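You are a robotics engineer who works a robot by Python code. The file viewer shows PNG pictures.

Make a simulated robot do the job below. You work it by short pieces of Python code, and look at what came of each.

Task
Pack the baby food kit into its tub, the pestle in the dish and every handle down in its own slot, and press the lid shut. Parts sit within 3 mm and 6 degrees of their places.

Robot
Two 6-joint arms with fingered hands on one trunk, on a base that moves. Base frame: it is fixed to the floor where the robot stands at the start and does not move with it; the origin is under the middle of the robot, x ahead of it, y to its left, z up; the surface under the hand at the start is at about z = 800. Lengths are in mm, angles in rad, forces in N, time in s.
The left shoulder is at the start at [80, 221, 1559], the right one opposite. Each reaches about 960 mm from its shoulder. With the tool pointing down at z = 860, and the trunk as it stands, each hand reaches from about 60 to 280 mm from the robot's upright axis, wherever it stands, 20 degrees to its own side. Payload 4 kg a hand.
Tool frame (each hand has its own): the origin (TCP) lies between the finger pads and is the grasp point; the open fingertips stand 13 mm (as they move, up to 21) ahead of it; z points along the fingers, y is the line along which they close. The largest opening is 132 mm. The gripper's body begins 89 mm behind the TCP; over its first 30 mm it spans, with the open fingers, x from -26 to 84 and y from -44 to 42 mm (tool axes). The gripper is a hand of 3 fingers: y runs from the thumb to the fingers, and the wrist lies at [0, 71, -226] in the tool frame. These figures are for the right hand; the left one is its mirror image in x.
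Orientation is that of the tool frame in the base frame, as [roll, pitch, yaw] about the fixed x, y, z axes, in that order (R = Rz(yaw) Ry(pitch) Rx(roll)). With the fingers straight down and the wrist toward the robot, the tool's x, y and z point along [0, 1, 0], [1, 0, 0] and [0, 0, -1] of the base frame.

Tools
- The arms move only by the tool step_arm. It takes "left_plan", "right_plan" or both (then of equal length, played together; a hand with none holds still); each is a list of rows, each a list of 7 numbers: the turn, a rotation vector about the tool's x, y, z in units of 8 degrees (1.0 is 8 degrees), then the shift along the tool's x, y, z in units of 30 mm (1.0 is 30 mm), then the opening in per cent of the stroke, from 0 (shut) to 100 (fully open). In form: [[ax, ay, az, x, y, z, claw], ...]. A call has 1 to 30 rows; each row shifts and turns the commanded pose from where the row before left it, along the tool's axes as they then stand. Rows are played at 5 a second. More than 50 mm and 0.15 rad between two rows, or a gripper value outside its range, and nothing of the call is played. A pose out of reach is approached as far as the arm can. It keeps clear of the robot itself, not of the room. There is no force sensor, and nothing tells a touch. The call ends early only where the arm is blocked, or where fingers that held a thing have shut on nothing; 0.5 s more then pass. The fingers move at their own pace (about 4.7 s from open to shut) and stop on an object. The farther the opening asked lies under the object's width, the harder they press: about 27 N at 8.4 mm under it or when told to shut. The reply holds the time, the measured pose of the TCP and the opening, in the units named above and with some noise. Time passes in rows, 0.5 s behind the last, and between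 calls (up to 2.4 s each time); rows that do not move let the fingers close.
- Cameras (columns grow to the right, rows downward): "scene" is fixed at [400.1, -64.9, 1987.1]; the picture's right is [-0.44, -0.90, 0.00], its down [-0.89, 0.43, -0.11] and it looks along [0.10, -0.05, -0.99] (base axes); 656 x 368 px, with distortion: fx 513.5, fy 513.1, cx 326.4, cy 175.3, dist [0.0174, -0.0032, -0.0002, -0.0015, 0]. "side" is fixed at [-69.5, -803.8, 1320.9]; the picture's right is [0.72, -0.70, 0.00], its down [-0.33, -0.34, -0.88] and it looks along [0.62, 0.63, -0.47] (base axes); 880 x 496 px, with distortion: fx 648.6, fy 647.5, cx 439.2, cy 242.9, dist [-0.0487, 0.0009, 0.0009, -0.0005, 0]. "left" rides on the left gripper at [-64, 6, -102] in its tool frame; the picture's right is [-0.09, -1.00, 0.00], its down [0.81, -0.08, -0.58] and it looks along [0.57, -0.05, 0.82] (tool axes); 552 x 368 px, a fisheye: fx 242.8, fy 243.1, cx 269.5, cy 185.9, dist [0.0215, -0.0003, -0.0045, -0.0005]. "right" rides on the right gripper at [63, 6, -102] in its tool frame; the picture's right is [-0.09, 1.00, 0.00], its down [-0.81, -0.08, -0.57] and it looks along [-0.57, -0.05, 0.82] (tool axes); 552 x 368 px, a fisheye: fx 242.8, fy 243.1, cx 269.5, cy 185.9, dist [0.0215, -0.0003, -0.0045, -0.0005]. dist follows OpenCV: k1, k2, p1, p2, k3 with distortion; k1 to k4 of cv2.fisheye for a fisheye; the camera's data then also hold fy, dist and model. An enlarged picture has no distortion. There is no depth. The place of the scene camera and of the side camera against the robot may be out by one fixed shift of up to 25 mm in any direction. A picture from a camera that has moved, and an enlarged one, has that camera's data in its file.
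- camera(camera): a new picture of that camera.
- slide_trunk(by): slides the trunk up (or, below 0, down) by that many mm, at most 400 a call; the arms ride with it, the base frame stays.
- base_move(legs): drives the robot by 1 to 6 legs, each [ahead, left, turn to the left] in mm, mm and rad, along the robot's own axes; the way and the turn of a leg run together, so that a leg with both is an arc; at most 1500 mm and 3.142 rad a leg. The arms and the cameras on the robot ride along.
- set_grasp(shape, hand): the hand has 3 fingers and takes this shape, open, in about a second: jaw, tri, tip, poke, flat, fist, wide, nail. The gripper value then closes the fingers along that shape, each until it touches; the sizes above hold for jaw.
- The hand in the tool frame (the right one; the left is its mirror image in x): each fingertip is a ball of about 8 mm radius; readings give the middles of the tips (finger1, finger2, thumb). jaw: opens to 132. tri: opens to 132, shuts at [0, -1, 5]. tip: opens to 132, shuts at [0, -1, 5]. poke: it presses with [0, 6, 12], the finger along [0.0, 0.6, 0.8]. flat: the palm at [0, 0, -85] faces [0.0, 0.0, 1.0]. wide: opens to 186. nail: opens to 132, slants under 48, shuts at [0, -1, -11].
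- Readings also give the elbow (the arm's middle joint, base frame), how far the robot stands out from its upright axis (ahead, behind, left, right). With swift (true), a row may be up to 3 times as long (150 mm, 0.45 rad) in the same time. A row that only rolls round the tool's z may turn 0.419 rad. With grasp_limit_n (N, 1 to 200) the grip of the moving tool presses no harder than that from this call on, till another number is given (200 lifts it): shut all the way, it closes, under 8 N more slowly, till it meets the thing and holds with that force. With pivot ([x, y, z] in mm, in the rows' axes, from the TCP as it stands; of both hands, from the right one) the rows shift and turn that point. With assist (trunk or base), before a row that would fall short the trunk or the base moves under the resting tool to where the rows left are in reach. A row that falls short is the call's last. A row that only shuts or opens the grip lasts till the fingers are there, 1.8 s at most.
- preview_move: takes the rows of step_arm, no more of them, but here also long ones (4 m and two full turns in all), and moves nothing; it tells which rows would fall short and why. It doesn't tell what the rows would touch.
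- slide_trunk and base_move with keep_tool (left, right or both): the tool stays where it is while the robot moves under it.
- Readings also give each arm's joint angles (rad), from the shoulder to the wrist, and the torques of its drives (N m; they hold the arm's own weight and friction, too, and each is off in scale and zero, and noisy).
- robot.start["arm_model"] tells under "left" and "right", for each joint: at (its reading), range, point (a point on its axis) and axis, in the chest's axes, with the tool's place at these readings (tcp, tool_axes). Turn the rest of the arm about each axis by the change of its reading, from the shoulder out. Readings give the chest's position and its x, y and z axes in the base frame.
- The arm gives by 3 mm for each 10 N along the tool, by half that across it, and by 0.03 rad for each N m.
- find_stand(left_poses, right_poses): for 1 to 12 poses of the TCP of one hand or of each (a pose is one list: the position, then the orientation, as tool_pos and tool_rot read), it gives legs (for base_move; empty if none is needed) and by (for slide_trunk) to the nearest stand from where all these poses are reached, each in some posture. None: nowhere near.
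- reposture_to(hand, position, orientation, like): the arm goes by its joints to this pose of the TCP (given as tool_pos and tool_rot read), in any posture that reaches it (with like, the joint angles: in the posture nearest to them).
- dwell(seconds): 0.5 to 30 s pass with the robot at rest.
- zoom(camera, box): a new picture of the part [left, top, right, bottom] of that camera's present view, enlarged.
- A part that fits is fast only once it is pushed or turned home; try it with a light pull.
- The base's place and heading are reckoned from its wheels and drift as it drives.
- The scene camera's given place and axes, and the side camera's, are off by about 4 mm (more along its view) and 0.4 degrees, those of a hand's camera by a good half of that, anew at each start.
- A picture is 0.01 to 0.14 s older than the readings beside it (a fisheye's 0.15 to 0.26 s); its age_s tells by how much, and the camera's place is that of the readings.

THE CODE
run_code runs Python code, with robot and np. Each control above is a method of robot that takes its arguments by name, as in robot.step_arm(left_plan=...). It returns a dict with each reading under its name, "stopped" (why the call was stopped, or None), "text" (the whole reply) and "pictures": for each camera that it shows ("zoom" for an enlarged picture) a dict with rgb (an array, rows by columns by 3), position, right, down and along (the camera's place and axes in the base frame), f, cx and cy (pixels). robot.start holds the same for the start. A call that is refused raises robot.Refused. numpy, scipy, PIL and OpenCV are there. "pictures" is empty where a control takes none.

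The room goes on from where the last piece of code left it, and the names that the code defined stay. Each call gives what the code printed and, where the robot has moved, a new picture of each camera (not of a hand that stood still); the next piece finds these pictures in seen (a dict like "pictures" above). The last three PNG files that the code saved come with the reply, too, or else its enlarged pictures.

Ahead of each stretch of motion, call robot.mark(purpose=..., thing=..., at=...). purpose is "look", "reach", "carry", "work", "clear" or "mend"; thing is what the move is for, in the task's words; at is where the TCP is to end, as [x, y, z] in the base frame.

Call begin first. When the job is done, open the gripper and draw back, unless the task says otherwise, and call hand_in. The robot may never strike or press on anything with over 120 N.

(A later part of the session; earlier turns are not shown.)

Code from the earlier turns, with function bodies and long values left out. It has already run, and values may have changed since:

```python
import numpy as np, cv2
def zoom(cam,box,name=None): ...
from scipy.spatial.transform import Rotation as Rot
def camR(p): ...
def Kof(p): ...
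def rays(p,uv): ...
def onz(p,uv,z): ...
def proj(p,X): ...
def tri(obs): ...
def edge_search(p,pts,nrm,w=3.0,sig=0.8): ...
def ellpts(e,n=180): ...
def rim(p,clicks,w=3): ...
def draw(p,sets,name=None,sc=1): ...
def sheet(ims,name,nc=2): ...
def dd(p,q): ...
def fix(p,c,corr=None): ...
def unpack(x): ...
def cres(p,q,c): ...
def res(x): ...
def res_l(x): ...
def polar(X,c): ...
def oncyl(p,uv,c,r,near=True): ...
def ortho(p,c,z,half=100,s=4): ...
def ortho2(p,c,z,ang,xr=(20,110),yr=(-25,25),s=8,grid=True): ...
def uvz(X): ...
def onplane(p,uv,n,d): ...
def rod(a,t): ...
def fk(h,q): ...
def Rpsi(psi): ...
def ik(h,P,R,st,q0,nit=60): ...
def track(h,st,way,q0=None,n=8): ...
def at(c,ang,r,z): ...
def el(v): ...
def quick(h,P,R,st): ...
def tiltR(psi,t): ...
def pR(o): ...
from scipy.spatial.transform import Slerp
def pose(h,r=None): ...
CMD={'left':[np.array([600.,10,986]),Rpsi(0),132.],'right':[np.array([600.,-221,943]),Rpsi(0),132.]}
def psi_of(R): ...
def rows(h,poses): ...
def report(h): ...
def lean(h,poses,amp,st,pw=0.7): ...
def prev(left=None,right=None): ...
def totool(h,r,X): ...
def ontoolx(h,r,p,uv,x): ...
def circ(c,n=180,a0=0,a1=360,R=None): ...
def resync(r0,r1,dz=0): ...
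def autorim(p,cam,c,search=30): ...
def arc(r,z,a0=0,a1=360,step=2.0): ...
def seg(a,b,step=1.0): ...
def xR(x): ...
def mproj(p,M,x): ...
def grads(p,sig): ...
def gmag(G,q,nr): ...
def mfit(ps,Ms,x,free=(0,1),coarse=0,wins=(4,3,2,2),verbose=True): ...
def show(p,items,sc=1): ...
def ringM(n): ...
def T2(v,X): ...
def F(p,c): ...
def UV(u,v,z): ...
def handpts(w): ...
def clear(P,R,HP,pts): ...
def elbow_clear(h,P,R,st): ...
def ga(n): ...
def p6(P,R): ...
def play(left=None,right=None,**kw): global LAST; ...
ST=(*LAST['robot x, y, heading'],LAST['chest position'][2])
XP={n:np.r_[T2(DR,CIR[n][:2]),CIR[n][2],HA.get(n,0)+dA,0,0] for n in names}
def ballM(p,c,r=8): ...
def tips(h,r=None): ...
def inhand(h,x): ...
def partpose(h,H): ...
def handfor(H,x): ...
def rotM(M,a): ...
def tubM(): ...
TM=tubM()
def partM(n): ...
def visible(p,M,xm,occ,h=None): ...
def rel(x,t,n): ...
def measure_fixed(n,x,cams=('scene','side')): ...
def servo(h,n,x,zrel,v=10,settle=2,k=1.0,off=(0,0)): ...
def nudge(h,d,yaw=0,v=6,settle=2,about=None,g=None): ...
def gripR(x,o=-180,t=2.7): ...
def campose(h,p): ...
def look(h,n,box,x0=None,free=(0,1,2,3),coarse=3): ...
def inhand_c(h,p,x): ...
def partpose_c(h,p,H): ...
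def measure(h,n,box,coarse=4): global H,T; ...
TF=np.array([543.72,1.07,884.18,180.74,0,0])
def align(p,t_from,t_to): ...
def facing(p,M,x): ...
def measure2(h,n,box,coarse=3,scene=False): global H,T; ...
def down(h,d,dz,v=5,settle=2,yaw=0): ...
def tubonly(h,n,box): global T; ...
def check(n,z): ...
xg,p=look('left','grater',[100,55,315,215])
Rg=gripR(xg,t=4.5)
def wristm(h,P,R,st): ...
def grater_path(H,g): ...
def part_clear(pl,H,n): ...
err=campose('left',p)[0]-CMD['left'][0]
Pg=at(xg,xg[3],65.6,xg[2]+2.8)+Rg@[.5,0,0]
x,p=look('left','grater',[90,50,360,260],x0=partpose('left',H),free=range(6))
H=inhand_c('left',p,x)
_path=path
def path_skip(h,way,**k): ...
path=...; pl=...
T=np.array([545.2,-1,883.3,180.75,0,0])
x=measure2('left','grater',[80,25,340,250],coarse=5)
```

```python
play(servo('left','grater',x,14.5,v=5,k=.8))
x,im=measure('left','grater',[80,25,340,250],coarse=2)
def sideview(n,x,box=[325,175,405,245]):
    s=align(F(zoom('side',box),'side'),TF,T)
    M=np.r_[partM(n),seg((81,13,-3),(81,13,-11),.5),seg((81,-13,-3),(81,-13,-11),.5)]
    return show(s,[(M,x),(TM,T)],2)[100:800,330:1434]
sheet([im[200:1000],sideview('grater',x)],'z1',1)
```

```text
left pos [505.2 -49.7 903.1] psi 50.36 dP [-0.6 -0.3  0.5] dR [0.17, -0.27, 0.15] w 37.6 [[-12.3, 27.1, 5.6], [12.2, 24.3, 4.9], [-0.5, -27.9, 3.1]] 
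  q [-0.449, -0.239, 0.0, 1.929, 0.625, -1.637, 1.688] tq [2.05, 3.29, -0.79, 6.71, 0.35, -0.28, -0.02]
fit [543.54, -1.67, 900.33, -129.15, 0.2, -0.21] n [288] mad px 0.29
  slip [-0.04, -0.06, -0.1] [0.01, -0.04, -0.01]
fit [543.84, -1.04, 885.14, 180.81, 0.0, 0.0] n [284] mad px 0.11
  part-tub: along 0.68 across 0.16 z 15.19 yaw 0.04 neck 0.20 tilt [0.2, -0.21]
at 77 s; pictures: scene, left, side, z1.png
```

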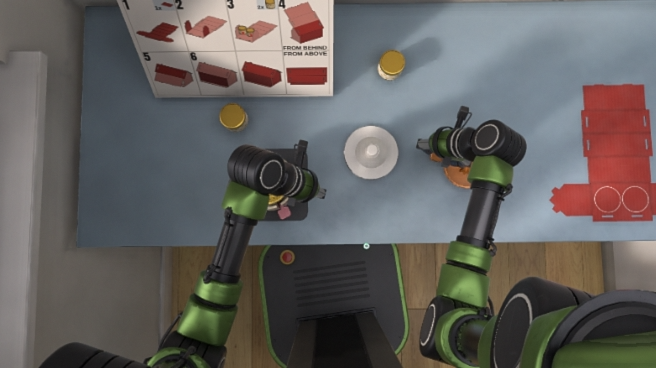

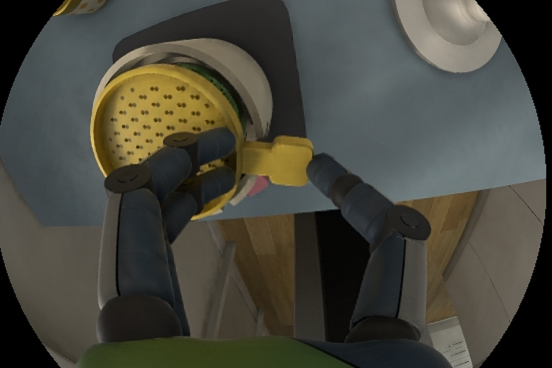

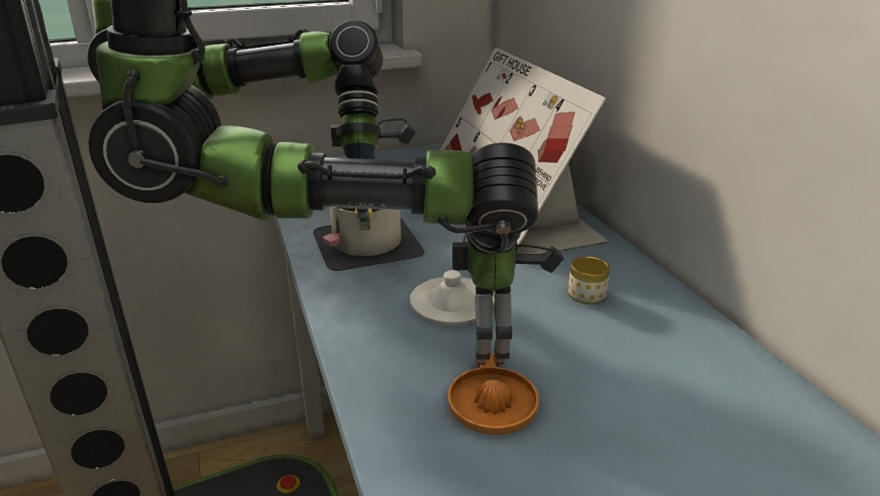

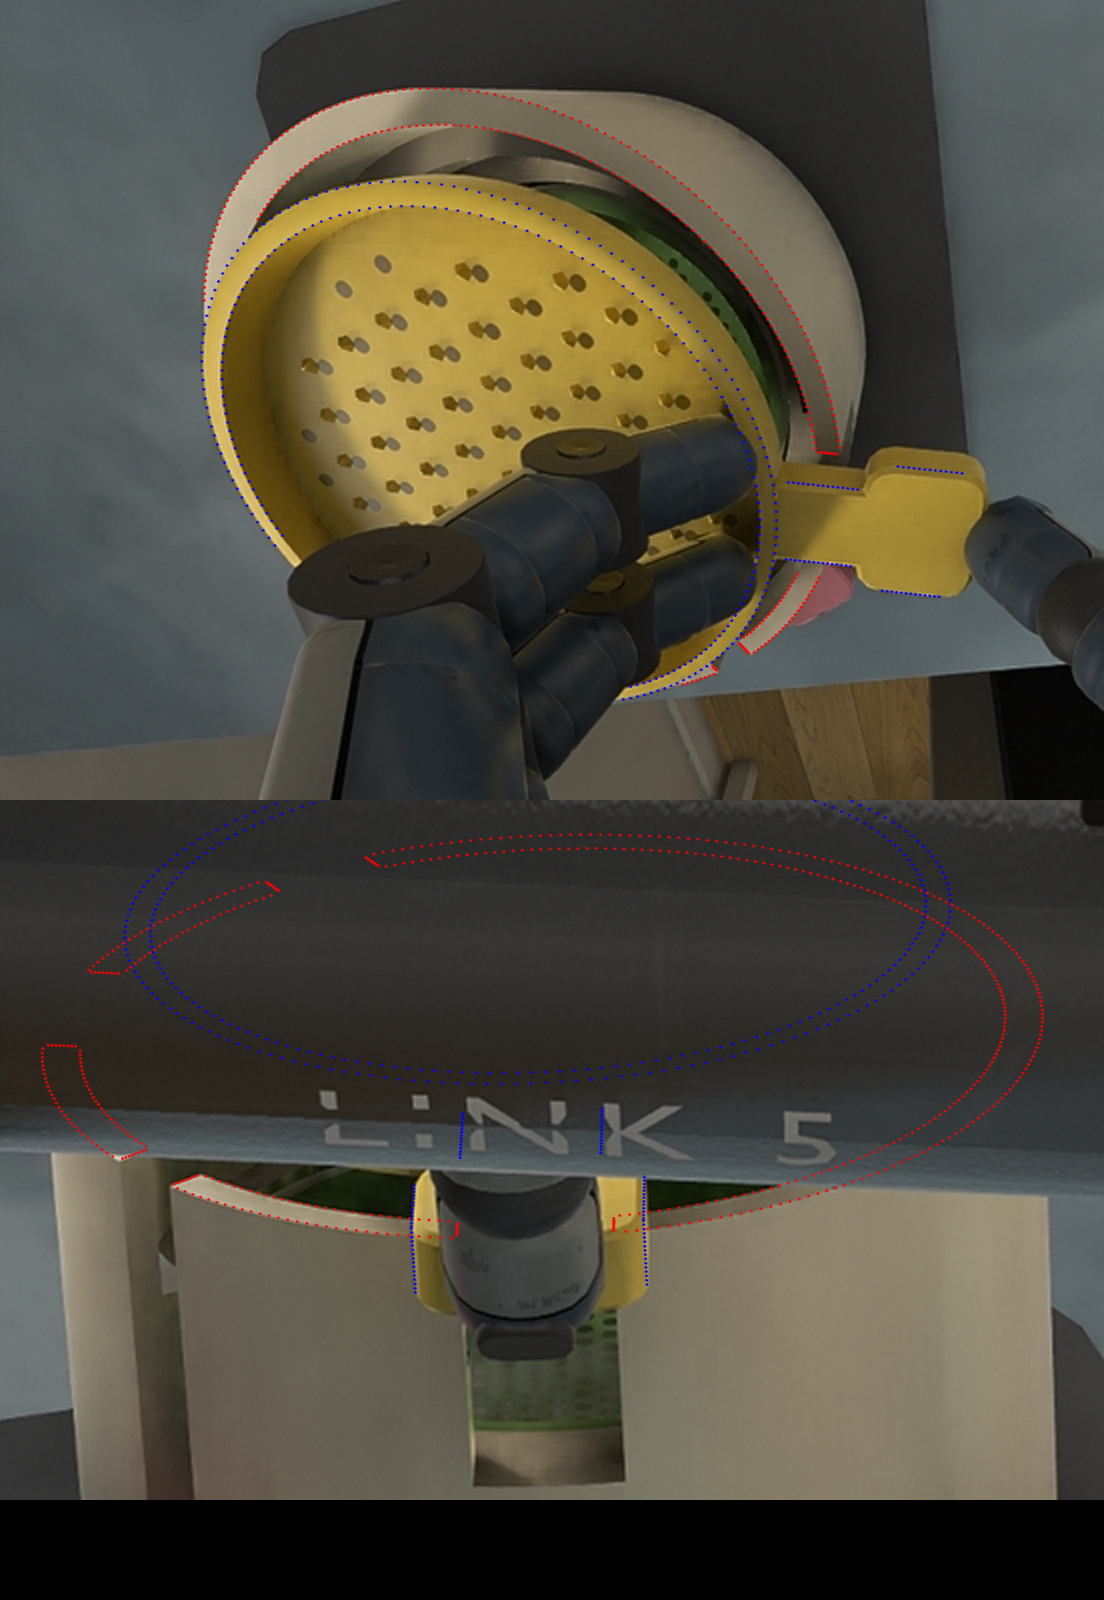

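```python
play(down('left',[0.25,0.65],-19,v=5))
x,im=measure('left','grater',[65,25,340,265],coarse=2)
sheet([im[200:1000],sideview('grater',x)],'z1',1)
```

```text
left pos [506.7 -48.7 883.2] psi 50.36 dP [ 0.6  0.  -0.4] dR [0.17, -0.27, 0.15] w 37.6 [[-12.3, 27.1, 5.6], [12.2, 24.3, 4.9], [-0.5, -27.9, 3.1]] 
  q [-0.443, -0.237, 0.0, 1.873, 0.625, -1.595, 1.653] tq [0.6, 3.5, -1.22, 7.54, 0.36, -0.32, 0.0]
fit [544.62, 0.39, 878.7, -129.27, 0.34, -0.17] n [291] mad px 0.27
  slip [-0.0, -0.03, 0.1] [-0.1, 0.04, 0.04]
fit [543.54, -0.28, 882.55, 180.65, 0.0, 0.0] n [444] mad px 0.1
  part-tub: along -1.20 across 0.41 z -3.86 yaw 0.08 neck 0.49 tilt [0.34, -0.17]
at 78 s; pictures: scene, left, side, z1.png
```

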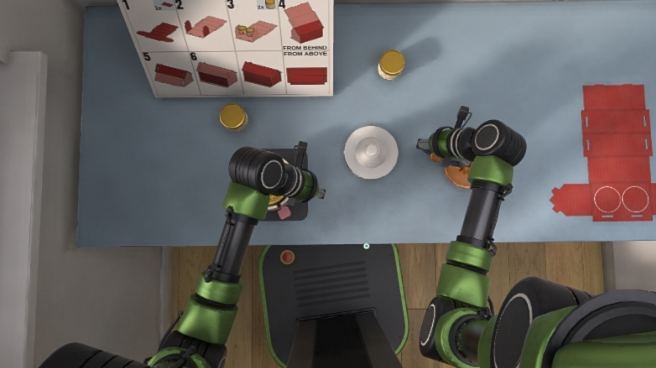

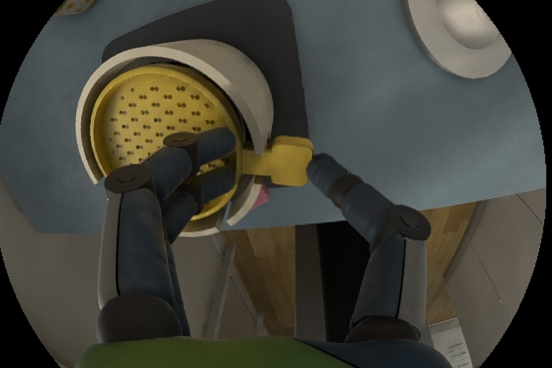

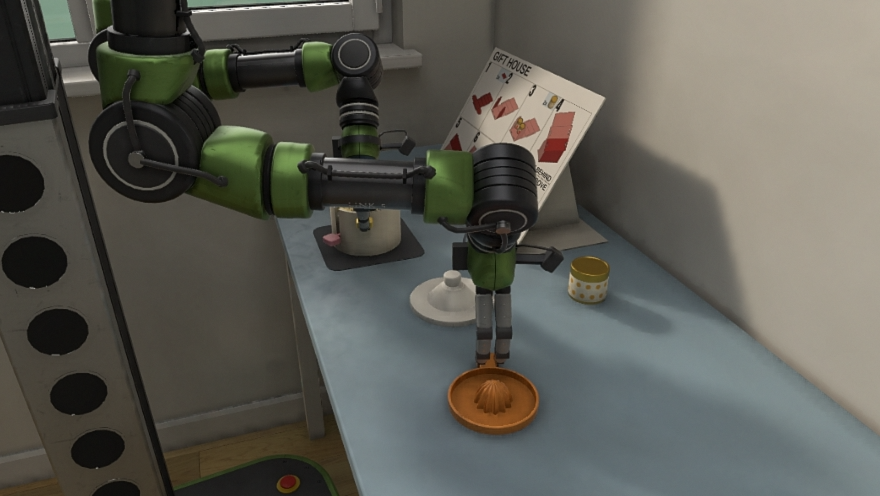

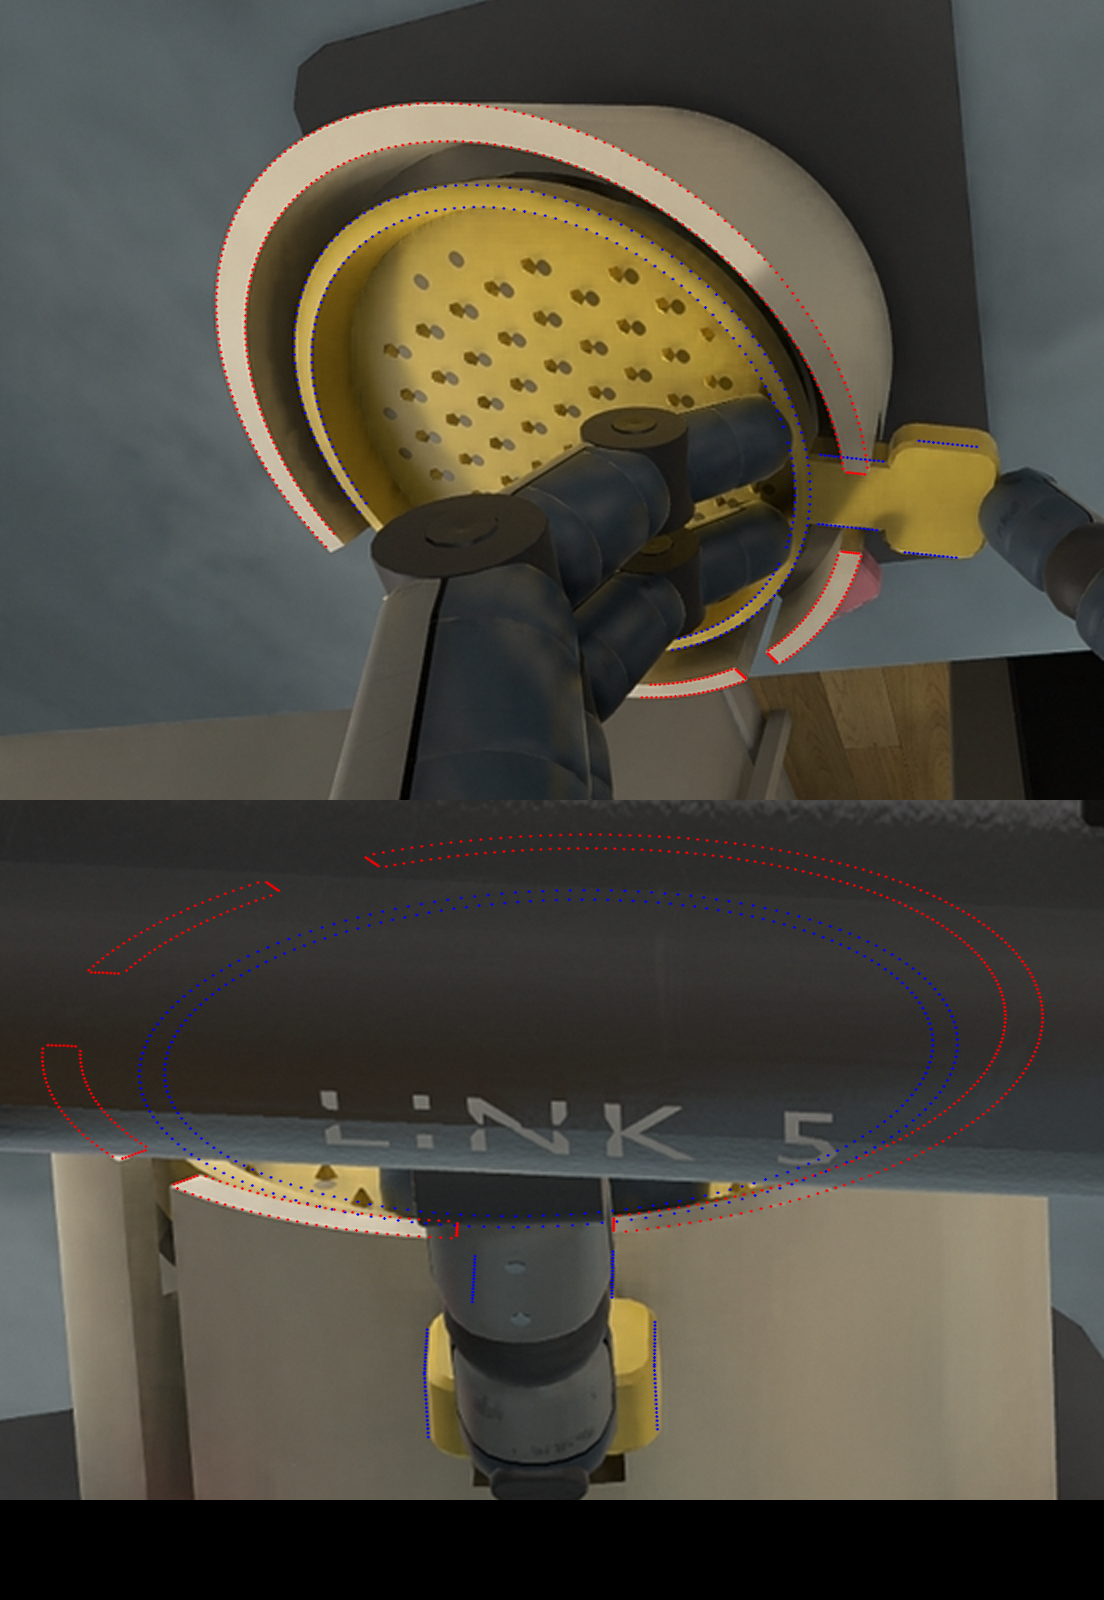

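```python
play(nudge('left',[-0.85,-0.4,-1.5]))
x,im=measure('left','grater',[65,25,340,265],coarse=2)
d=T[:2]-x[:2]; print(d)
if np.linalg.norm(d)<0.7:
    play(down('left',d*.5,-20-(x[2]-T[2])-.3,v=5))
    x=tubonly('left','grater',[55,25,340,280])
    sheet([sideview('grater',x,[325,185,405,255])],'z2',1)
```

```text
left pos [505.3 -48.8 883.3] psi 50.36 dP [0.1 0.3 1.2] dR [0.17, -0.27, 0.15] w 37.6 [[-12.3, 27.1, 5.6], [12.2, 24.3, 4.9], [-0.5, -27.9, 3.1]] 
  q [-0.449, -0.239, 0.0, 1.869, 0.623, -1.588, 1.653] tq [1.09, 3.84, -0.87, 6.81, 0.41, -0.21, 0.03]
fit [544.19, -1.22, 877.31, -129.41, 0.27, -0.28] n [280] mad px 0.27
  slip [0.0, -0.03, 0.01] [-0.04, -0.09, 0.1]
fit [544.42, -1.22, 883.18, 180.64, 0.0, 0.0] n [456] mad px 0.1
  part-tub: along 0.14 across -0.18 z -5.87 yaw -0.05 neck -0.23 tilt [0.27, -0.28]
[ 0.2 -0. ]
left pos [505.9 -50.2 868.9] psi 50.36 dP [ 0.6 -1.1  1.2] dR [0.17, -0.27, 0.15] w 37.8 [[-12.3, 27.1, 5.6], [12.2, 24.3, 4.9], [-0.5, -27.9, 3.1]] 
  q [-0.449, -0.234, 0.0, 1.824, 0.623, -1.555, 1.63] tq [0.6, 4.74, -0.89, 6.42, 0.25, -0.16, 0.05]
fit [544.38, -0.49, 882.9, 180.79, 0.0, 0.0] n [461] mad px 0.2
  part-tub: along 0.28 across 0.68 z -19.94 yaw -0.13 neck 0.55 tilt [0.37, -0.36]
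at 80 s; pictures: scene, left, side, z1.png, z2.png
```

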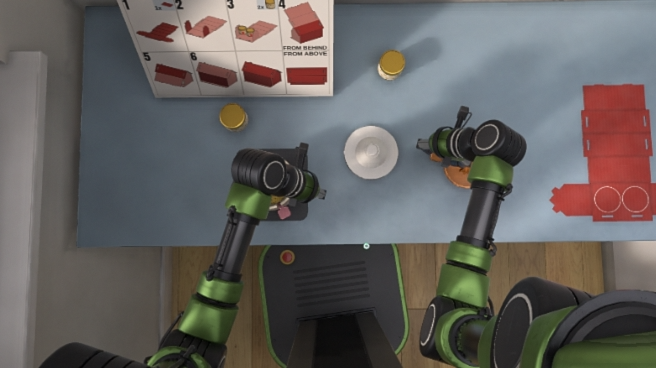

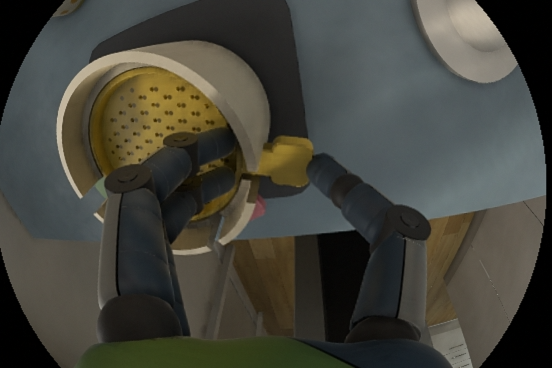

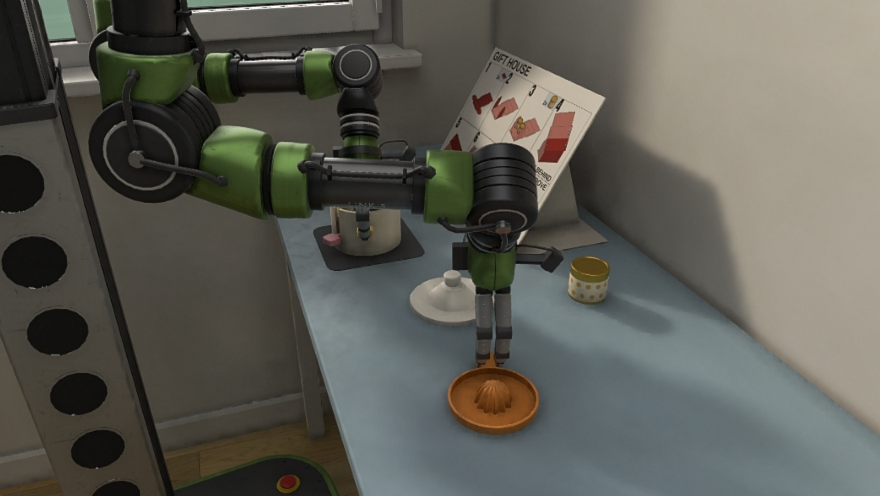

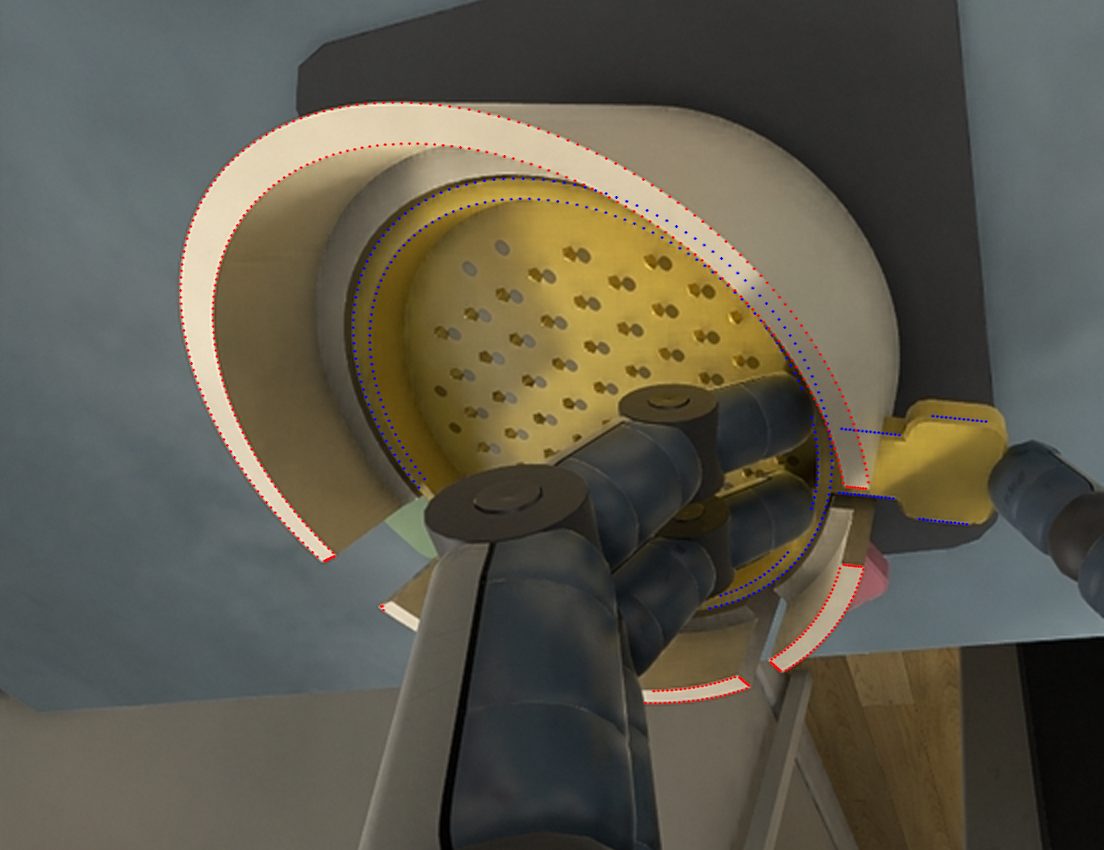

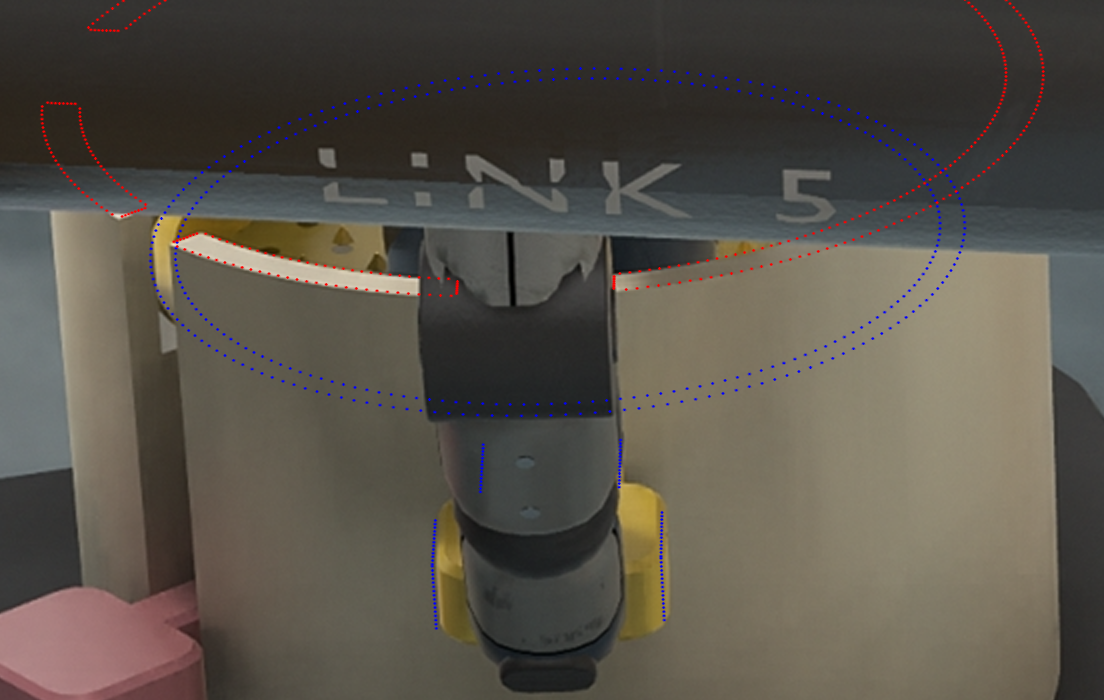

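```python
Pc,Rc,g=CMD['left']
Rk=rod([0,0,1],np.radians(48))@Rc; Pk=np.array([570,250,905.])
save=list(CMD['left']); CMD['left'][2]=48
pl=path('left',[(Pc+[0,0,56],Rc,48),(Pk,Rk,48)],v=30,blend=20); CMD['left']=save
print([round(float(wristm('left',P,R,ST)[0]),2) for P,R,g in pl],[ (p[0].round(0).tolist()) for p in pl[:5]],uvz(Pk+Rk@[0,71,-226]))
if prev([(Pc,Rc,48)]+pl):
    robot.mark(purpose='clear',thing='grater',at=Pk.tolist())
    play([(Pc,Rc,48)]+pl)
    check('grater',-20)
```

```text
[0.42, 0.38, 0.32, 0.32, 0.32, 0.31, 0.3, 0.29, 0.27, 0.24, 0.22, 0.2, 0.18, 0.18, 0.17] [[505.0, -49.0, 877.0], [505.0, -49.0, 896.0], [506.0, -44.0, 918.0], [511.0, -22.0, 922.0], [517.0, 5.0, 920.0]] [ 514.2  381.6 1135.4]
16 left hand would fall short: row 11, 12, 13, 14, 15 (row 11: the arm would meet the robot's body; short by 6.0 mm and 0.017 rad; another posture of the arm reaches the last pose; with assist the robot looks for a place from which the rows are in reach)
left fingertips at the last pose, as now bent (base frame): [[577.0, 278.0, 902.0], [554.0, 273.0, 902.0], [573.0, 222.0, 899.0]]
at 80 s; pictures: scene, side
```

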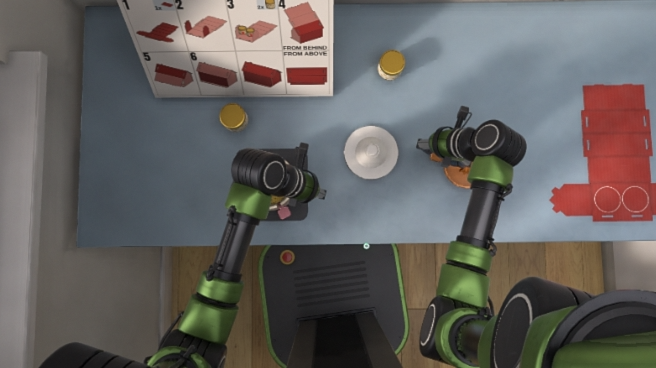

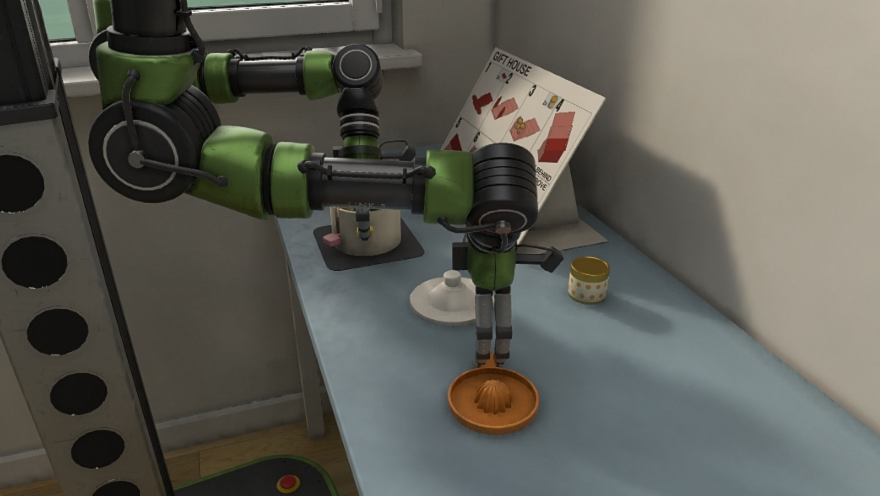

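```python
Pk=np.array([680,240,910.]); Rk=rod([0,0,1],np.radians(45))@Rc
save=list(CMD['left']); CMD['left'][2]=48
pl=path('left',[(Pc+[0,0,56],Rc,48),(Pk,Rk,48)],v=30,blend=20); CMD['left']=save
print([round(float(wristm('left',P,R,ST)[0]),2) for P,R,g in pl],uvz(Pk+Rk@[0,71,-226]))
if prev([(Pc,Rc,48)]+pl):
    robot.mark(purpose='clear',thing='grater',at=Pk.tolist())
    play([(Pc,Rc,48)]+pl)
    check('grater',-20)
```

```text
[0.42, 0.38, 0.32, 0.3, 0.29, 0.27, 0.25, 0.23, 0.22, 0.2, 0.19, 0.19, 0.19, 0.19, 0.2, 0.2] [ 553.1  488.  1140.4]
17 every row is in reach
left fingertips at the last pose, as now bent (base frame): [[689.0, 267.0, 907.0], [665.0, 264.0, 907.0], [682.0, 213.0, 904.0]]
left pos [679.4 240.6 909. ] psi 95.29 dP [-0.6  0.6 -1. ] dR [-0.04, 0.01, 0.09] w 47.9 [[-12.1, 31.9, 5.8], [12.1, 31.7, 4.9], [-0.1, -32.3, 3.5]] 
  q [0.592, -0.047, 0.0, 1.763, 0.635, -1.808, 1.497] tq [1.68, 8.0, -0.85, 6.65, 0.47, -0.52, 0.03]
fit [543.84, 1.0, 884.09, 180.68, 0.0, 0.0] n [525, 145] mad px 0.21
fit [544.37, 0.56, 864.18, 230.88, 0.0, 0.0] n [370] mad px 0.6
  part-tub: along 0.00 across 0.68 z -19.91 yaw 0.19 neck 0.88 tilt [0.0, 0.0]
at 85 s; pictures: scene, left, side, z1.png
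```

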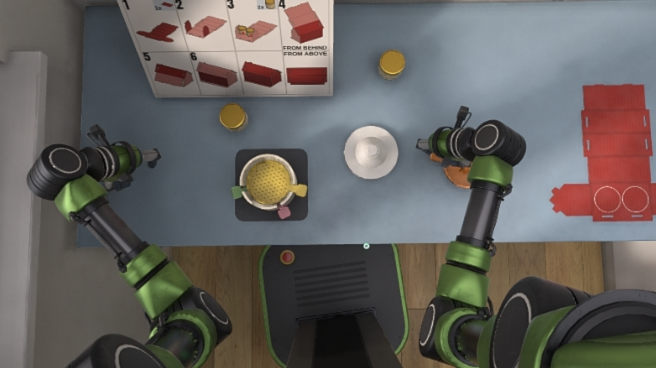

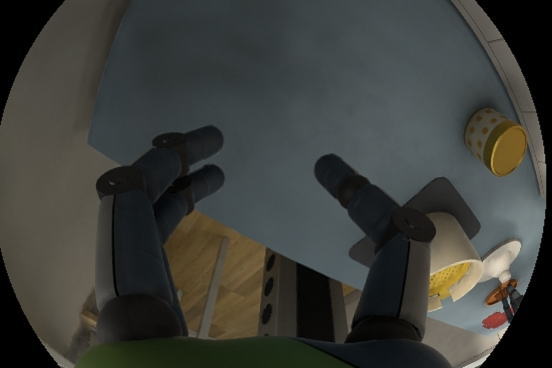

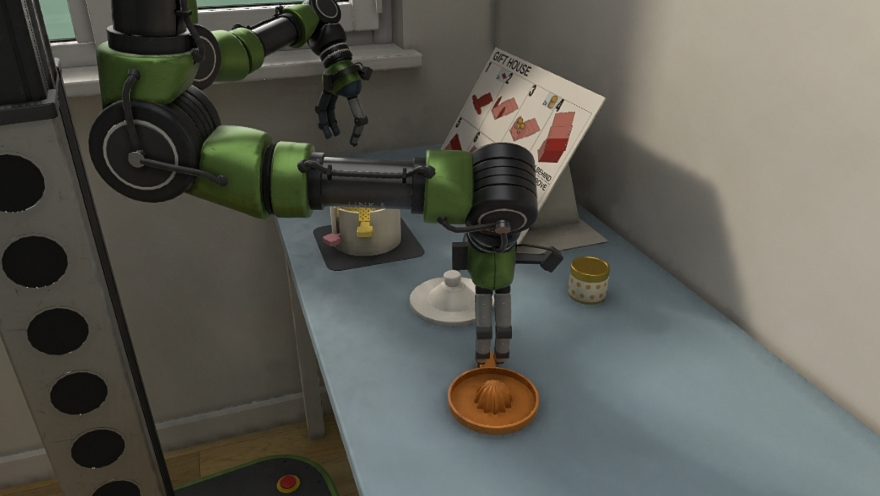

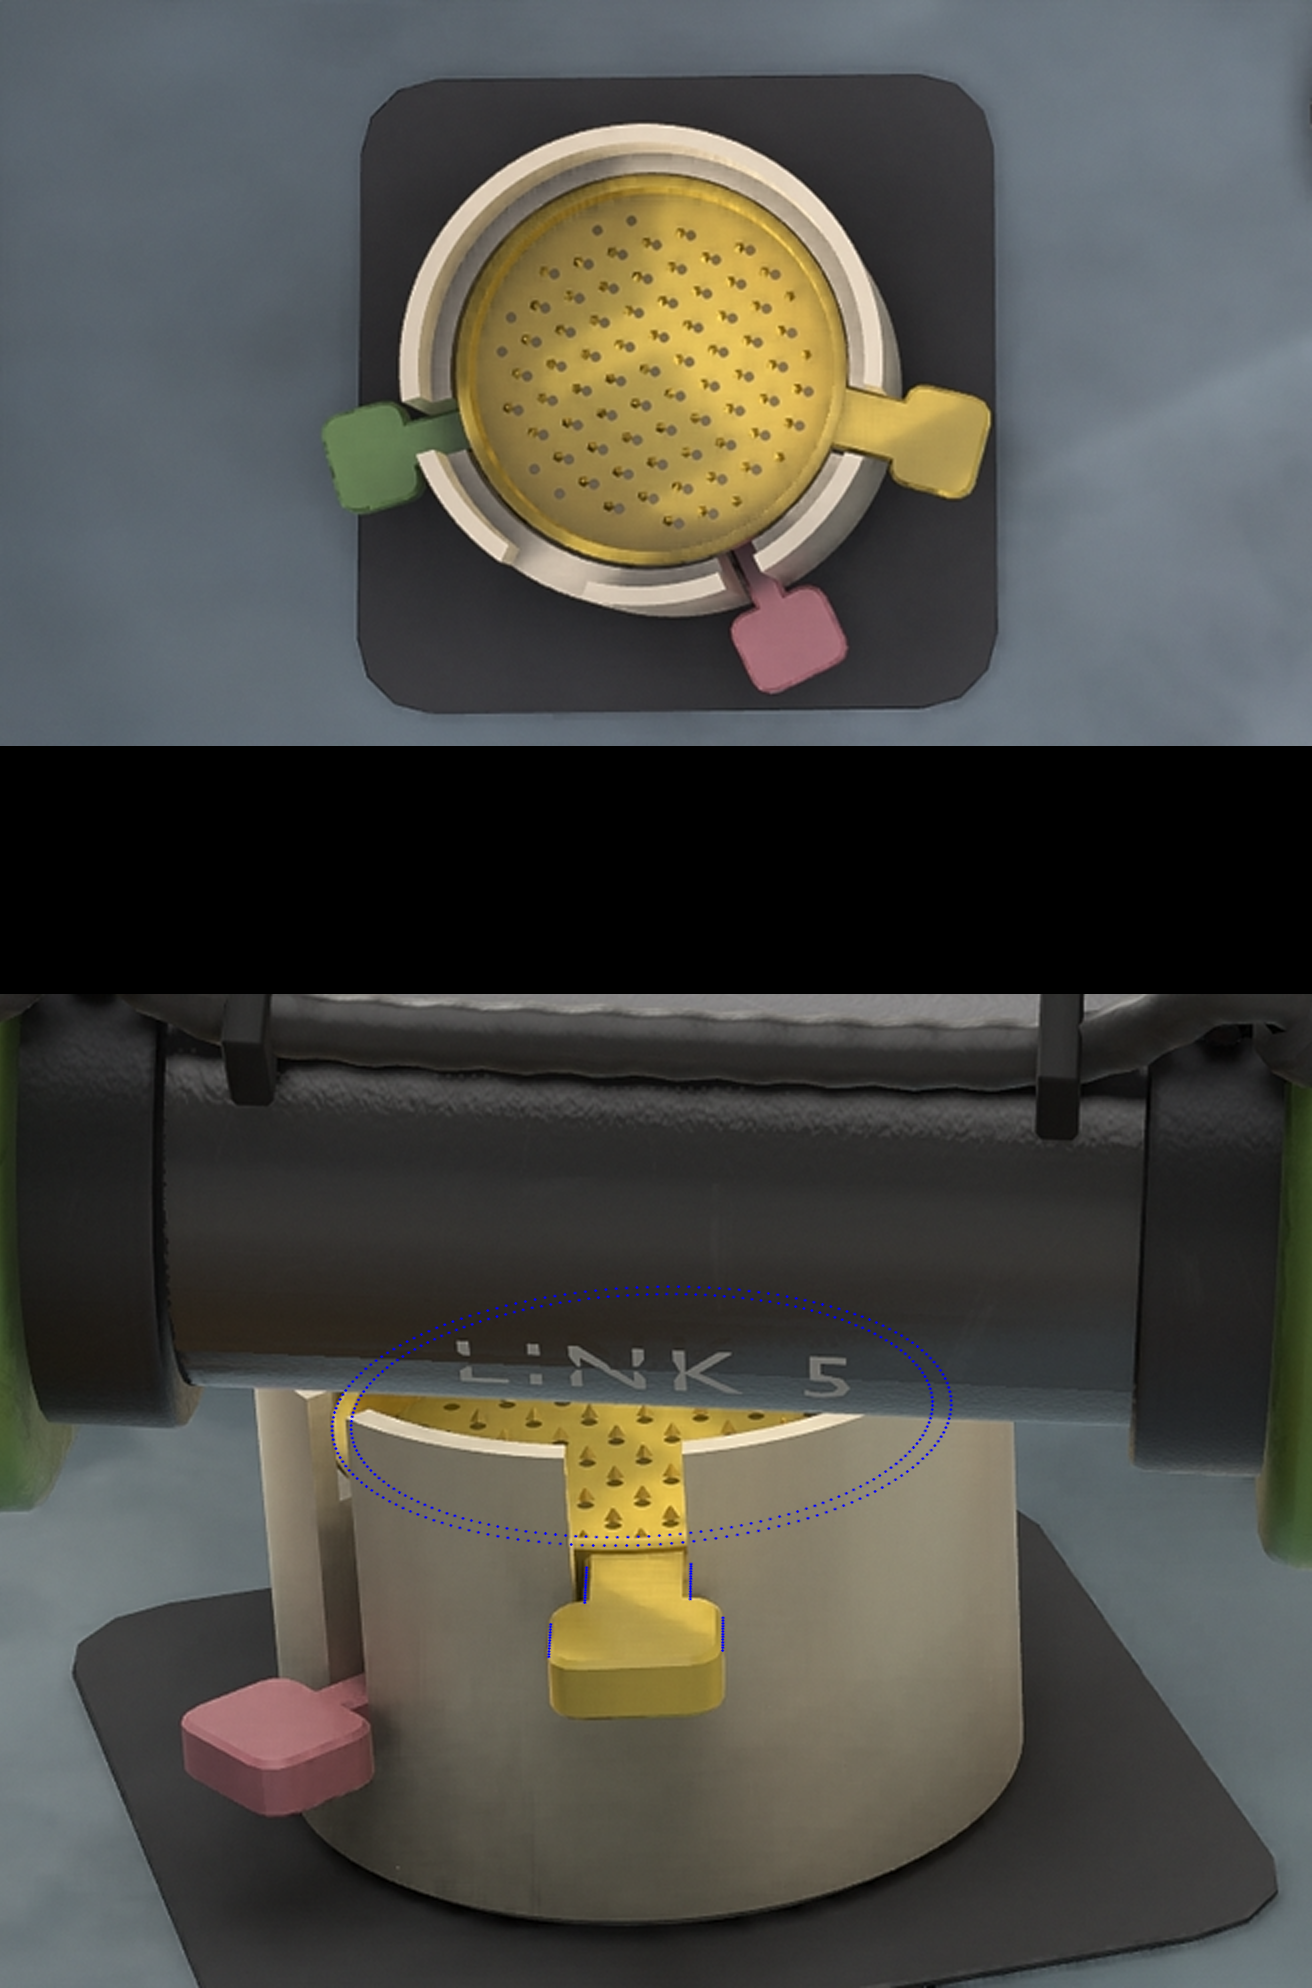

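```python
xj,p=look('right','juicer',[225,40,445,230]); XP['juicer']=xj
Rj=gripR(xj,t=5); Pj=at(xj,xj[3],67.8,xj[2]+3.6)
err=campose('right',p)[0]-CMD['right'][0]; print(err)
def juicer_path(H,g,lift):
    P1,R1_=handfor(H,np.r_[545.6,0,883.2+21,180.65-50,0,0]); Pc,Rc,_=CMD['right']; sl=Slerp([0,1],Rot.from_matrix([Rc,R1_])); S=lambda t: sl(t).as_matrix()
    return path('right',([(Pc+[0,0,25],Rc,g)] if lift else [])+[(np.array([460,-335,895.]),S(.12),g),(np.array([505,-90,925.]),S(.65),g),(P1,R1_,g)],v=30,w=.11,blend=60,acc=4)
Hn=(Rj.T@(xj[:3]-Pj),Rj.T@xR(xj))
save=CMD['right']; CMD['right']=[Pj,Rj,15]; pl=juicer_path(Hn,15,True); CMD['right']=save
print([round(float(wristm('right',P,R,ST)[0]),2) for P,R,g in pl],part_clear(pl,Hn,'juicer'))
if prev(right=[(Pj,Rj,15)]+pl):
    robot.mark(purpose='reach',thing='juicer',at=Pj.tolist())
    pl=path('right',[(Pj-err,Rj,42)],v=8,acc=2)
    play(right=pl+[pl[-1],(Pj-err,Rj,15)],grasp_limit_n=12)
    x,p=look('right','juicer',[190,40,470,270],free=range(6))
    Qs=zoom('side',[430,320,555,440],'z2')
```

```text
fit [394.04, -433.54, 809.1, 48.51, 0.0, 0.0] n [286] mad px 0.21
  tcp in part frame [68.4 -0.2 32.2] tips [[38.3, -12.3, 29.9], [39.2, 11.6, 29.8], [98.2, -0.2, 25.7]]
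[ 1.  -1.3  1.2]
[0.53, 0.5, 0.46, 0.4, 0.37, 0.35, 0.35, 0.35, 0.35, 0.35, 0.34, 0.33, 0.32, 0.31, 0.3, 0.3, 0.29, 0.28, 0.28, 0.28] [6, 16, 32, 57, 71, 81, 88, 91, 95, 92, 71, 56, 35, 22, 20, 17, 13, 10, 9, 8]
21 every row is in reach
right fingertips at the last pose, as now bent (base frame): [[531.0, 35.0, 906.0], [513.0, 19.0, 906.0], [483.0, 73.0, 902.0]]
right pos [ 439.  -383.5  814.8] psi -131.78 dP [ 1.1 -2.   3.3] dR [0.09, -0.31, -0.28] w 34.5 [[12.1, 24.2, 5.0], [-11.4, 23.1, 5.0], [0.1, -26.7, 3.2]] 
  q [0.443, -0.237, 0.0, 1.672, 0.621, -1.464, 1.477] tq [-0.26, 0.74, 1.76, 2.53, -0.58, -0.12, 0.03]
fit [394.66, -433.56, 810.34, 48.75, 0.06, 0.02] n [295] mad px 0.24
  tcp in part frame [66.8 -1.2  5.4] tips [[42.2, -13.1, 2.5], [43.4, 10.4, 2.3], [93.1, -1.5, 0.0]]
at 87 s; pictures: scene, right, side, z1.png, z2.png
```

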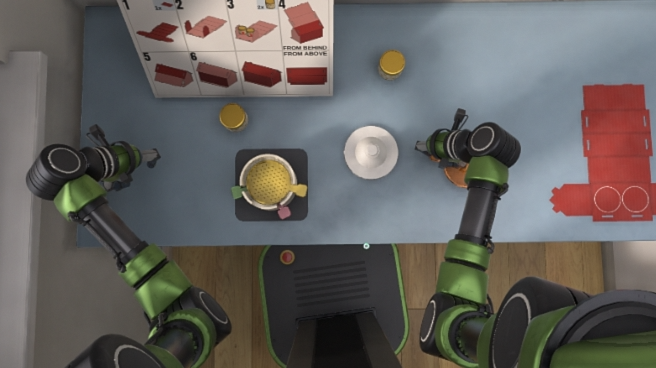

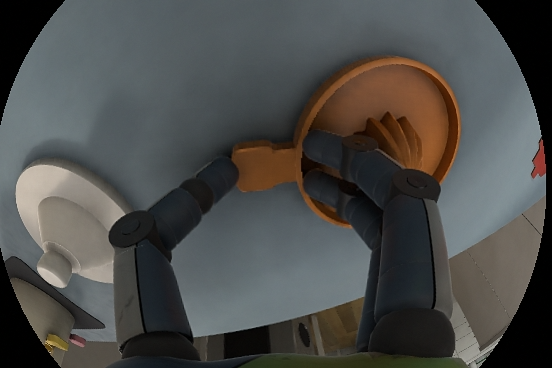

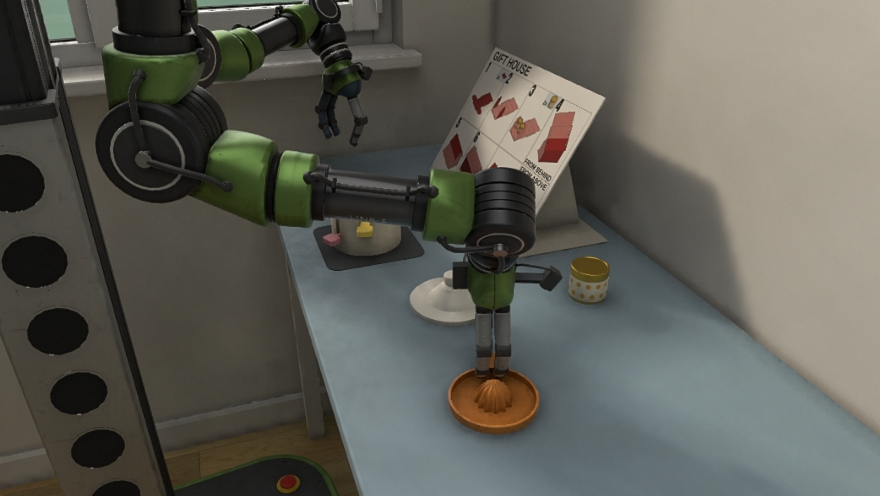

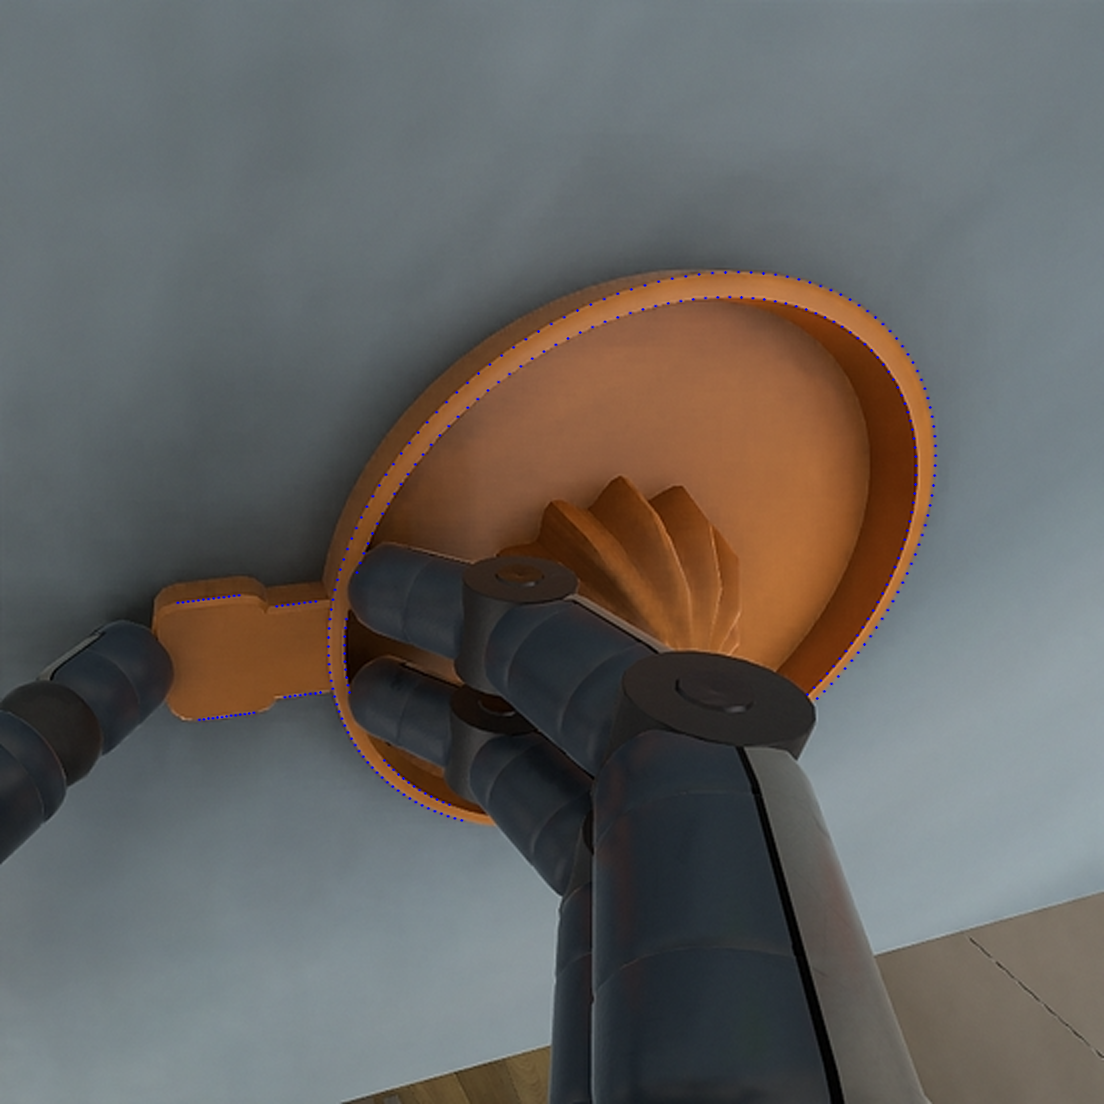

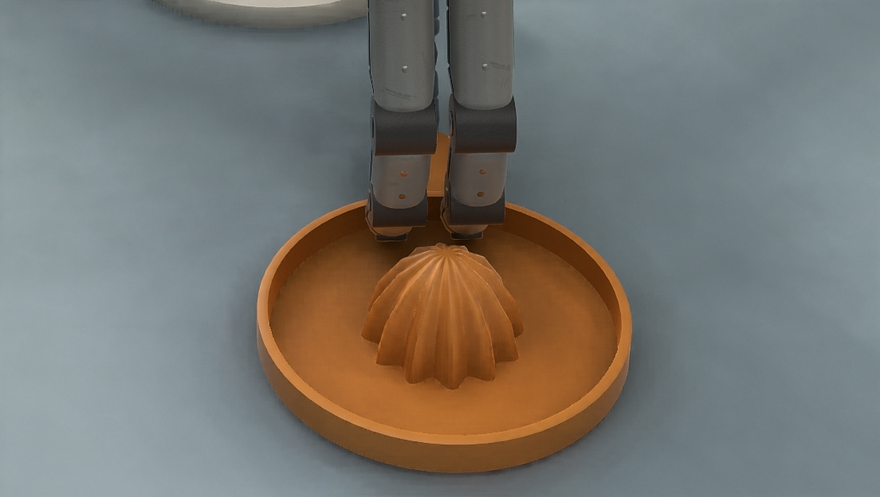

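```python
H=inhand_c('right',p,x)
robot.mark(purpose='carry',thing='juicer',at=[502,51,882])
play(right=nudge('right',[0,0,24],v=9,settle=1))
x,p=look('right','juicer',[190,40,470,270],x0=partpose('right',H),free=range(6))
```

```text
right pos [ 436.6 -383.8  837.8] psi -131.78 dP [-1.3 -2.3  2.3] dR [-0.05, -0.11, -0.28] w 33.1 [[12.1, 24.2, 5.0], [-11.5, 24.4, 6.0], [0.0, -25.0, 4.3]] 
  q [0.443, -0.253, 0.0, 1.752, 0.613, -1.518, 1.515] tq [-0.41, 2.74, 1.77, 4.91, 0.54, -0.24, 0.06]
fit [391.98, -433.79, 830.02, 49.19, 2.01, -0.43] n [248] mad px 0.35
  tcp in part frame [68.2 -1.5  6.9] tips [[43.4, -13.3, 5.1], [43.4, 10.2, 3.6], [92.5, -2.0, -0.3]]
at 89 s; pictures: scene, right, side, z1.png
```

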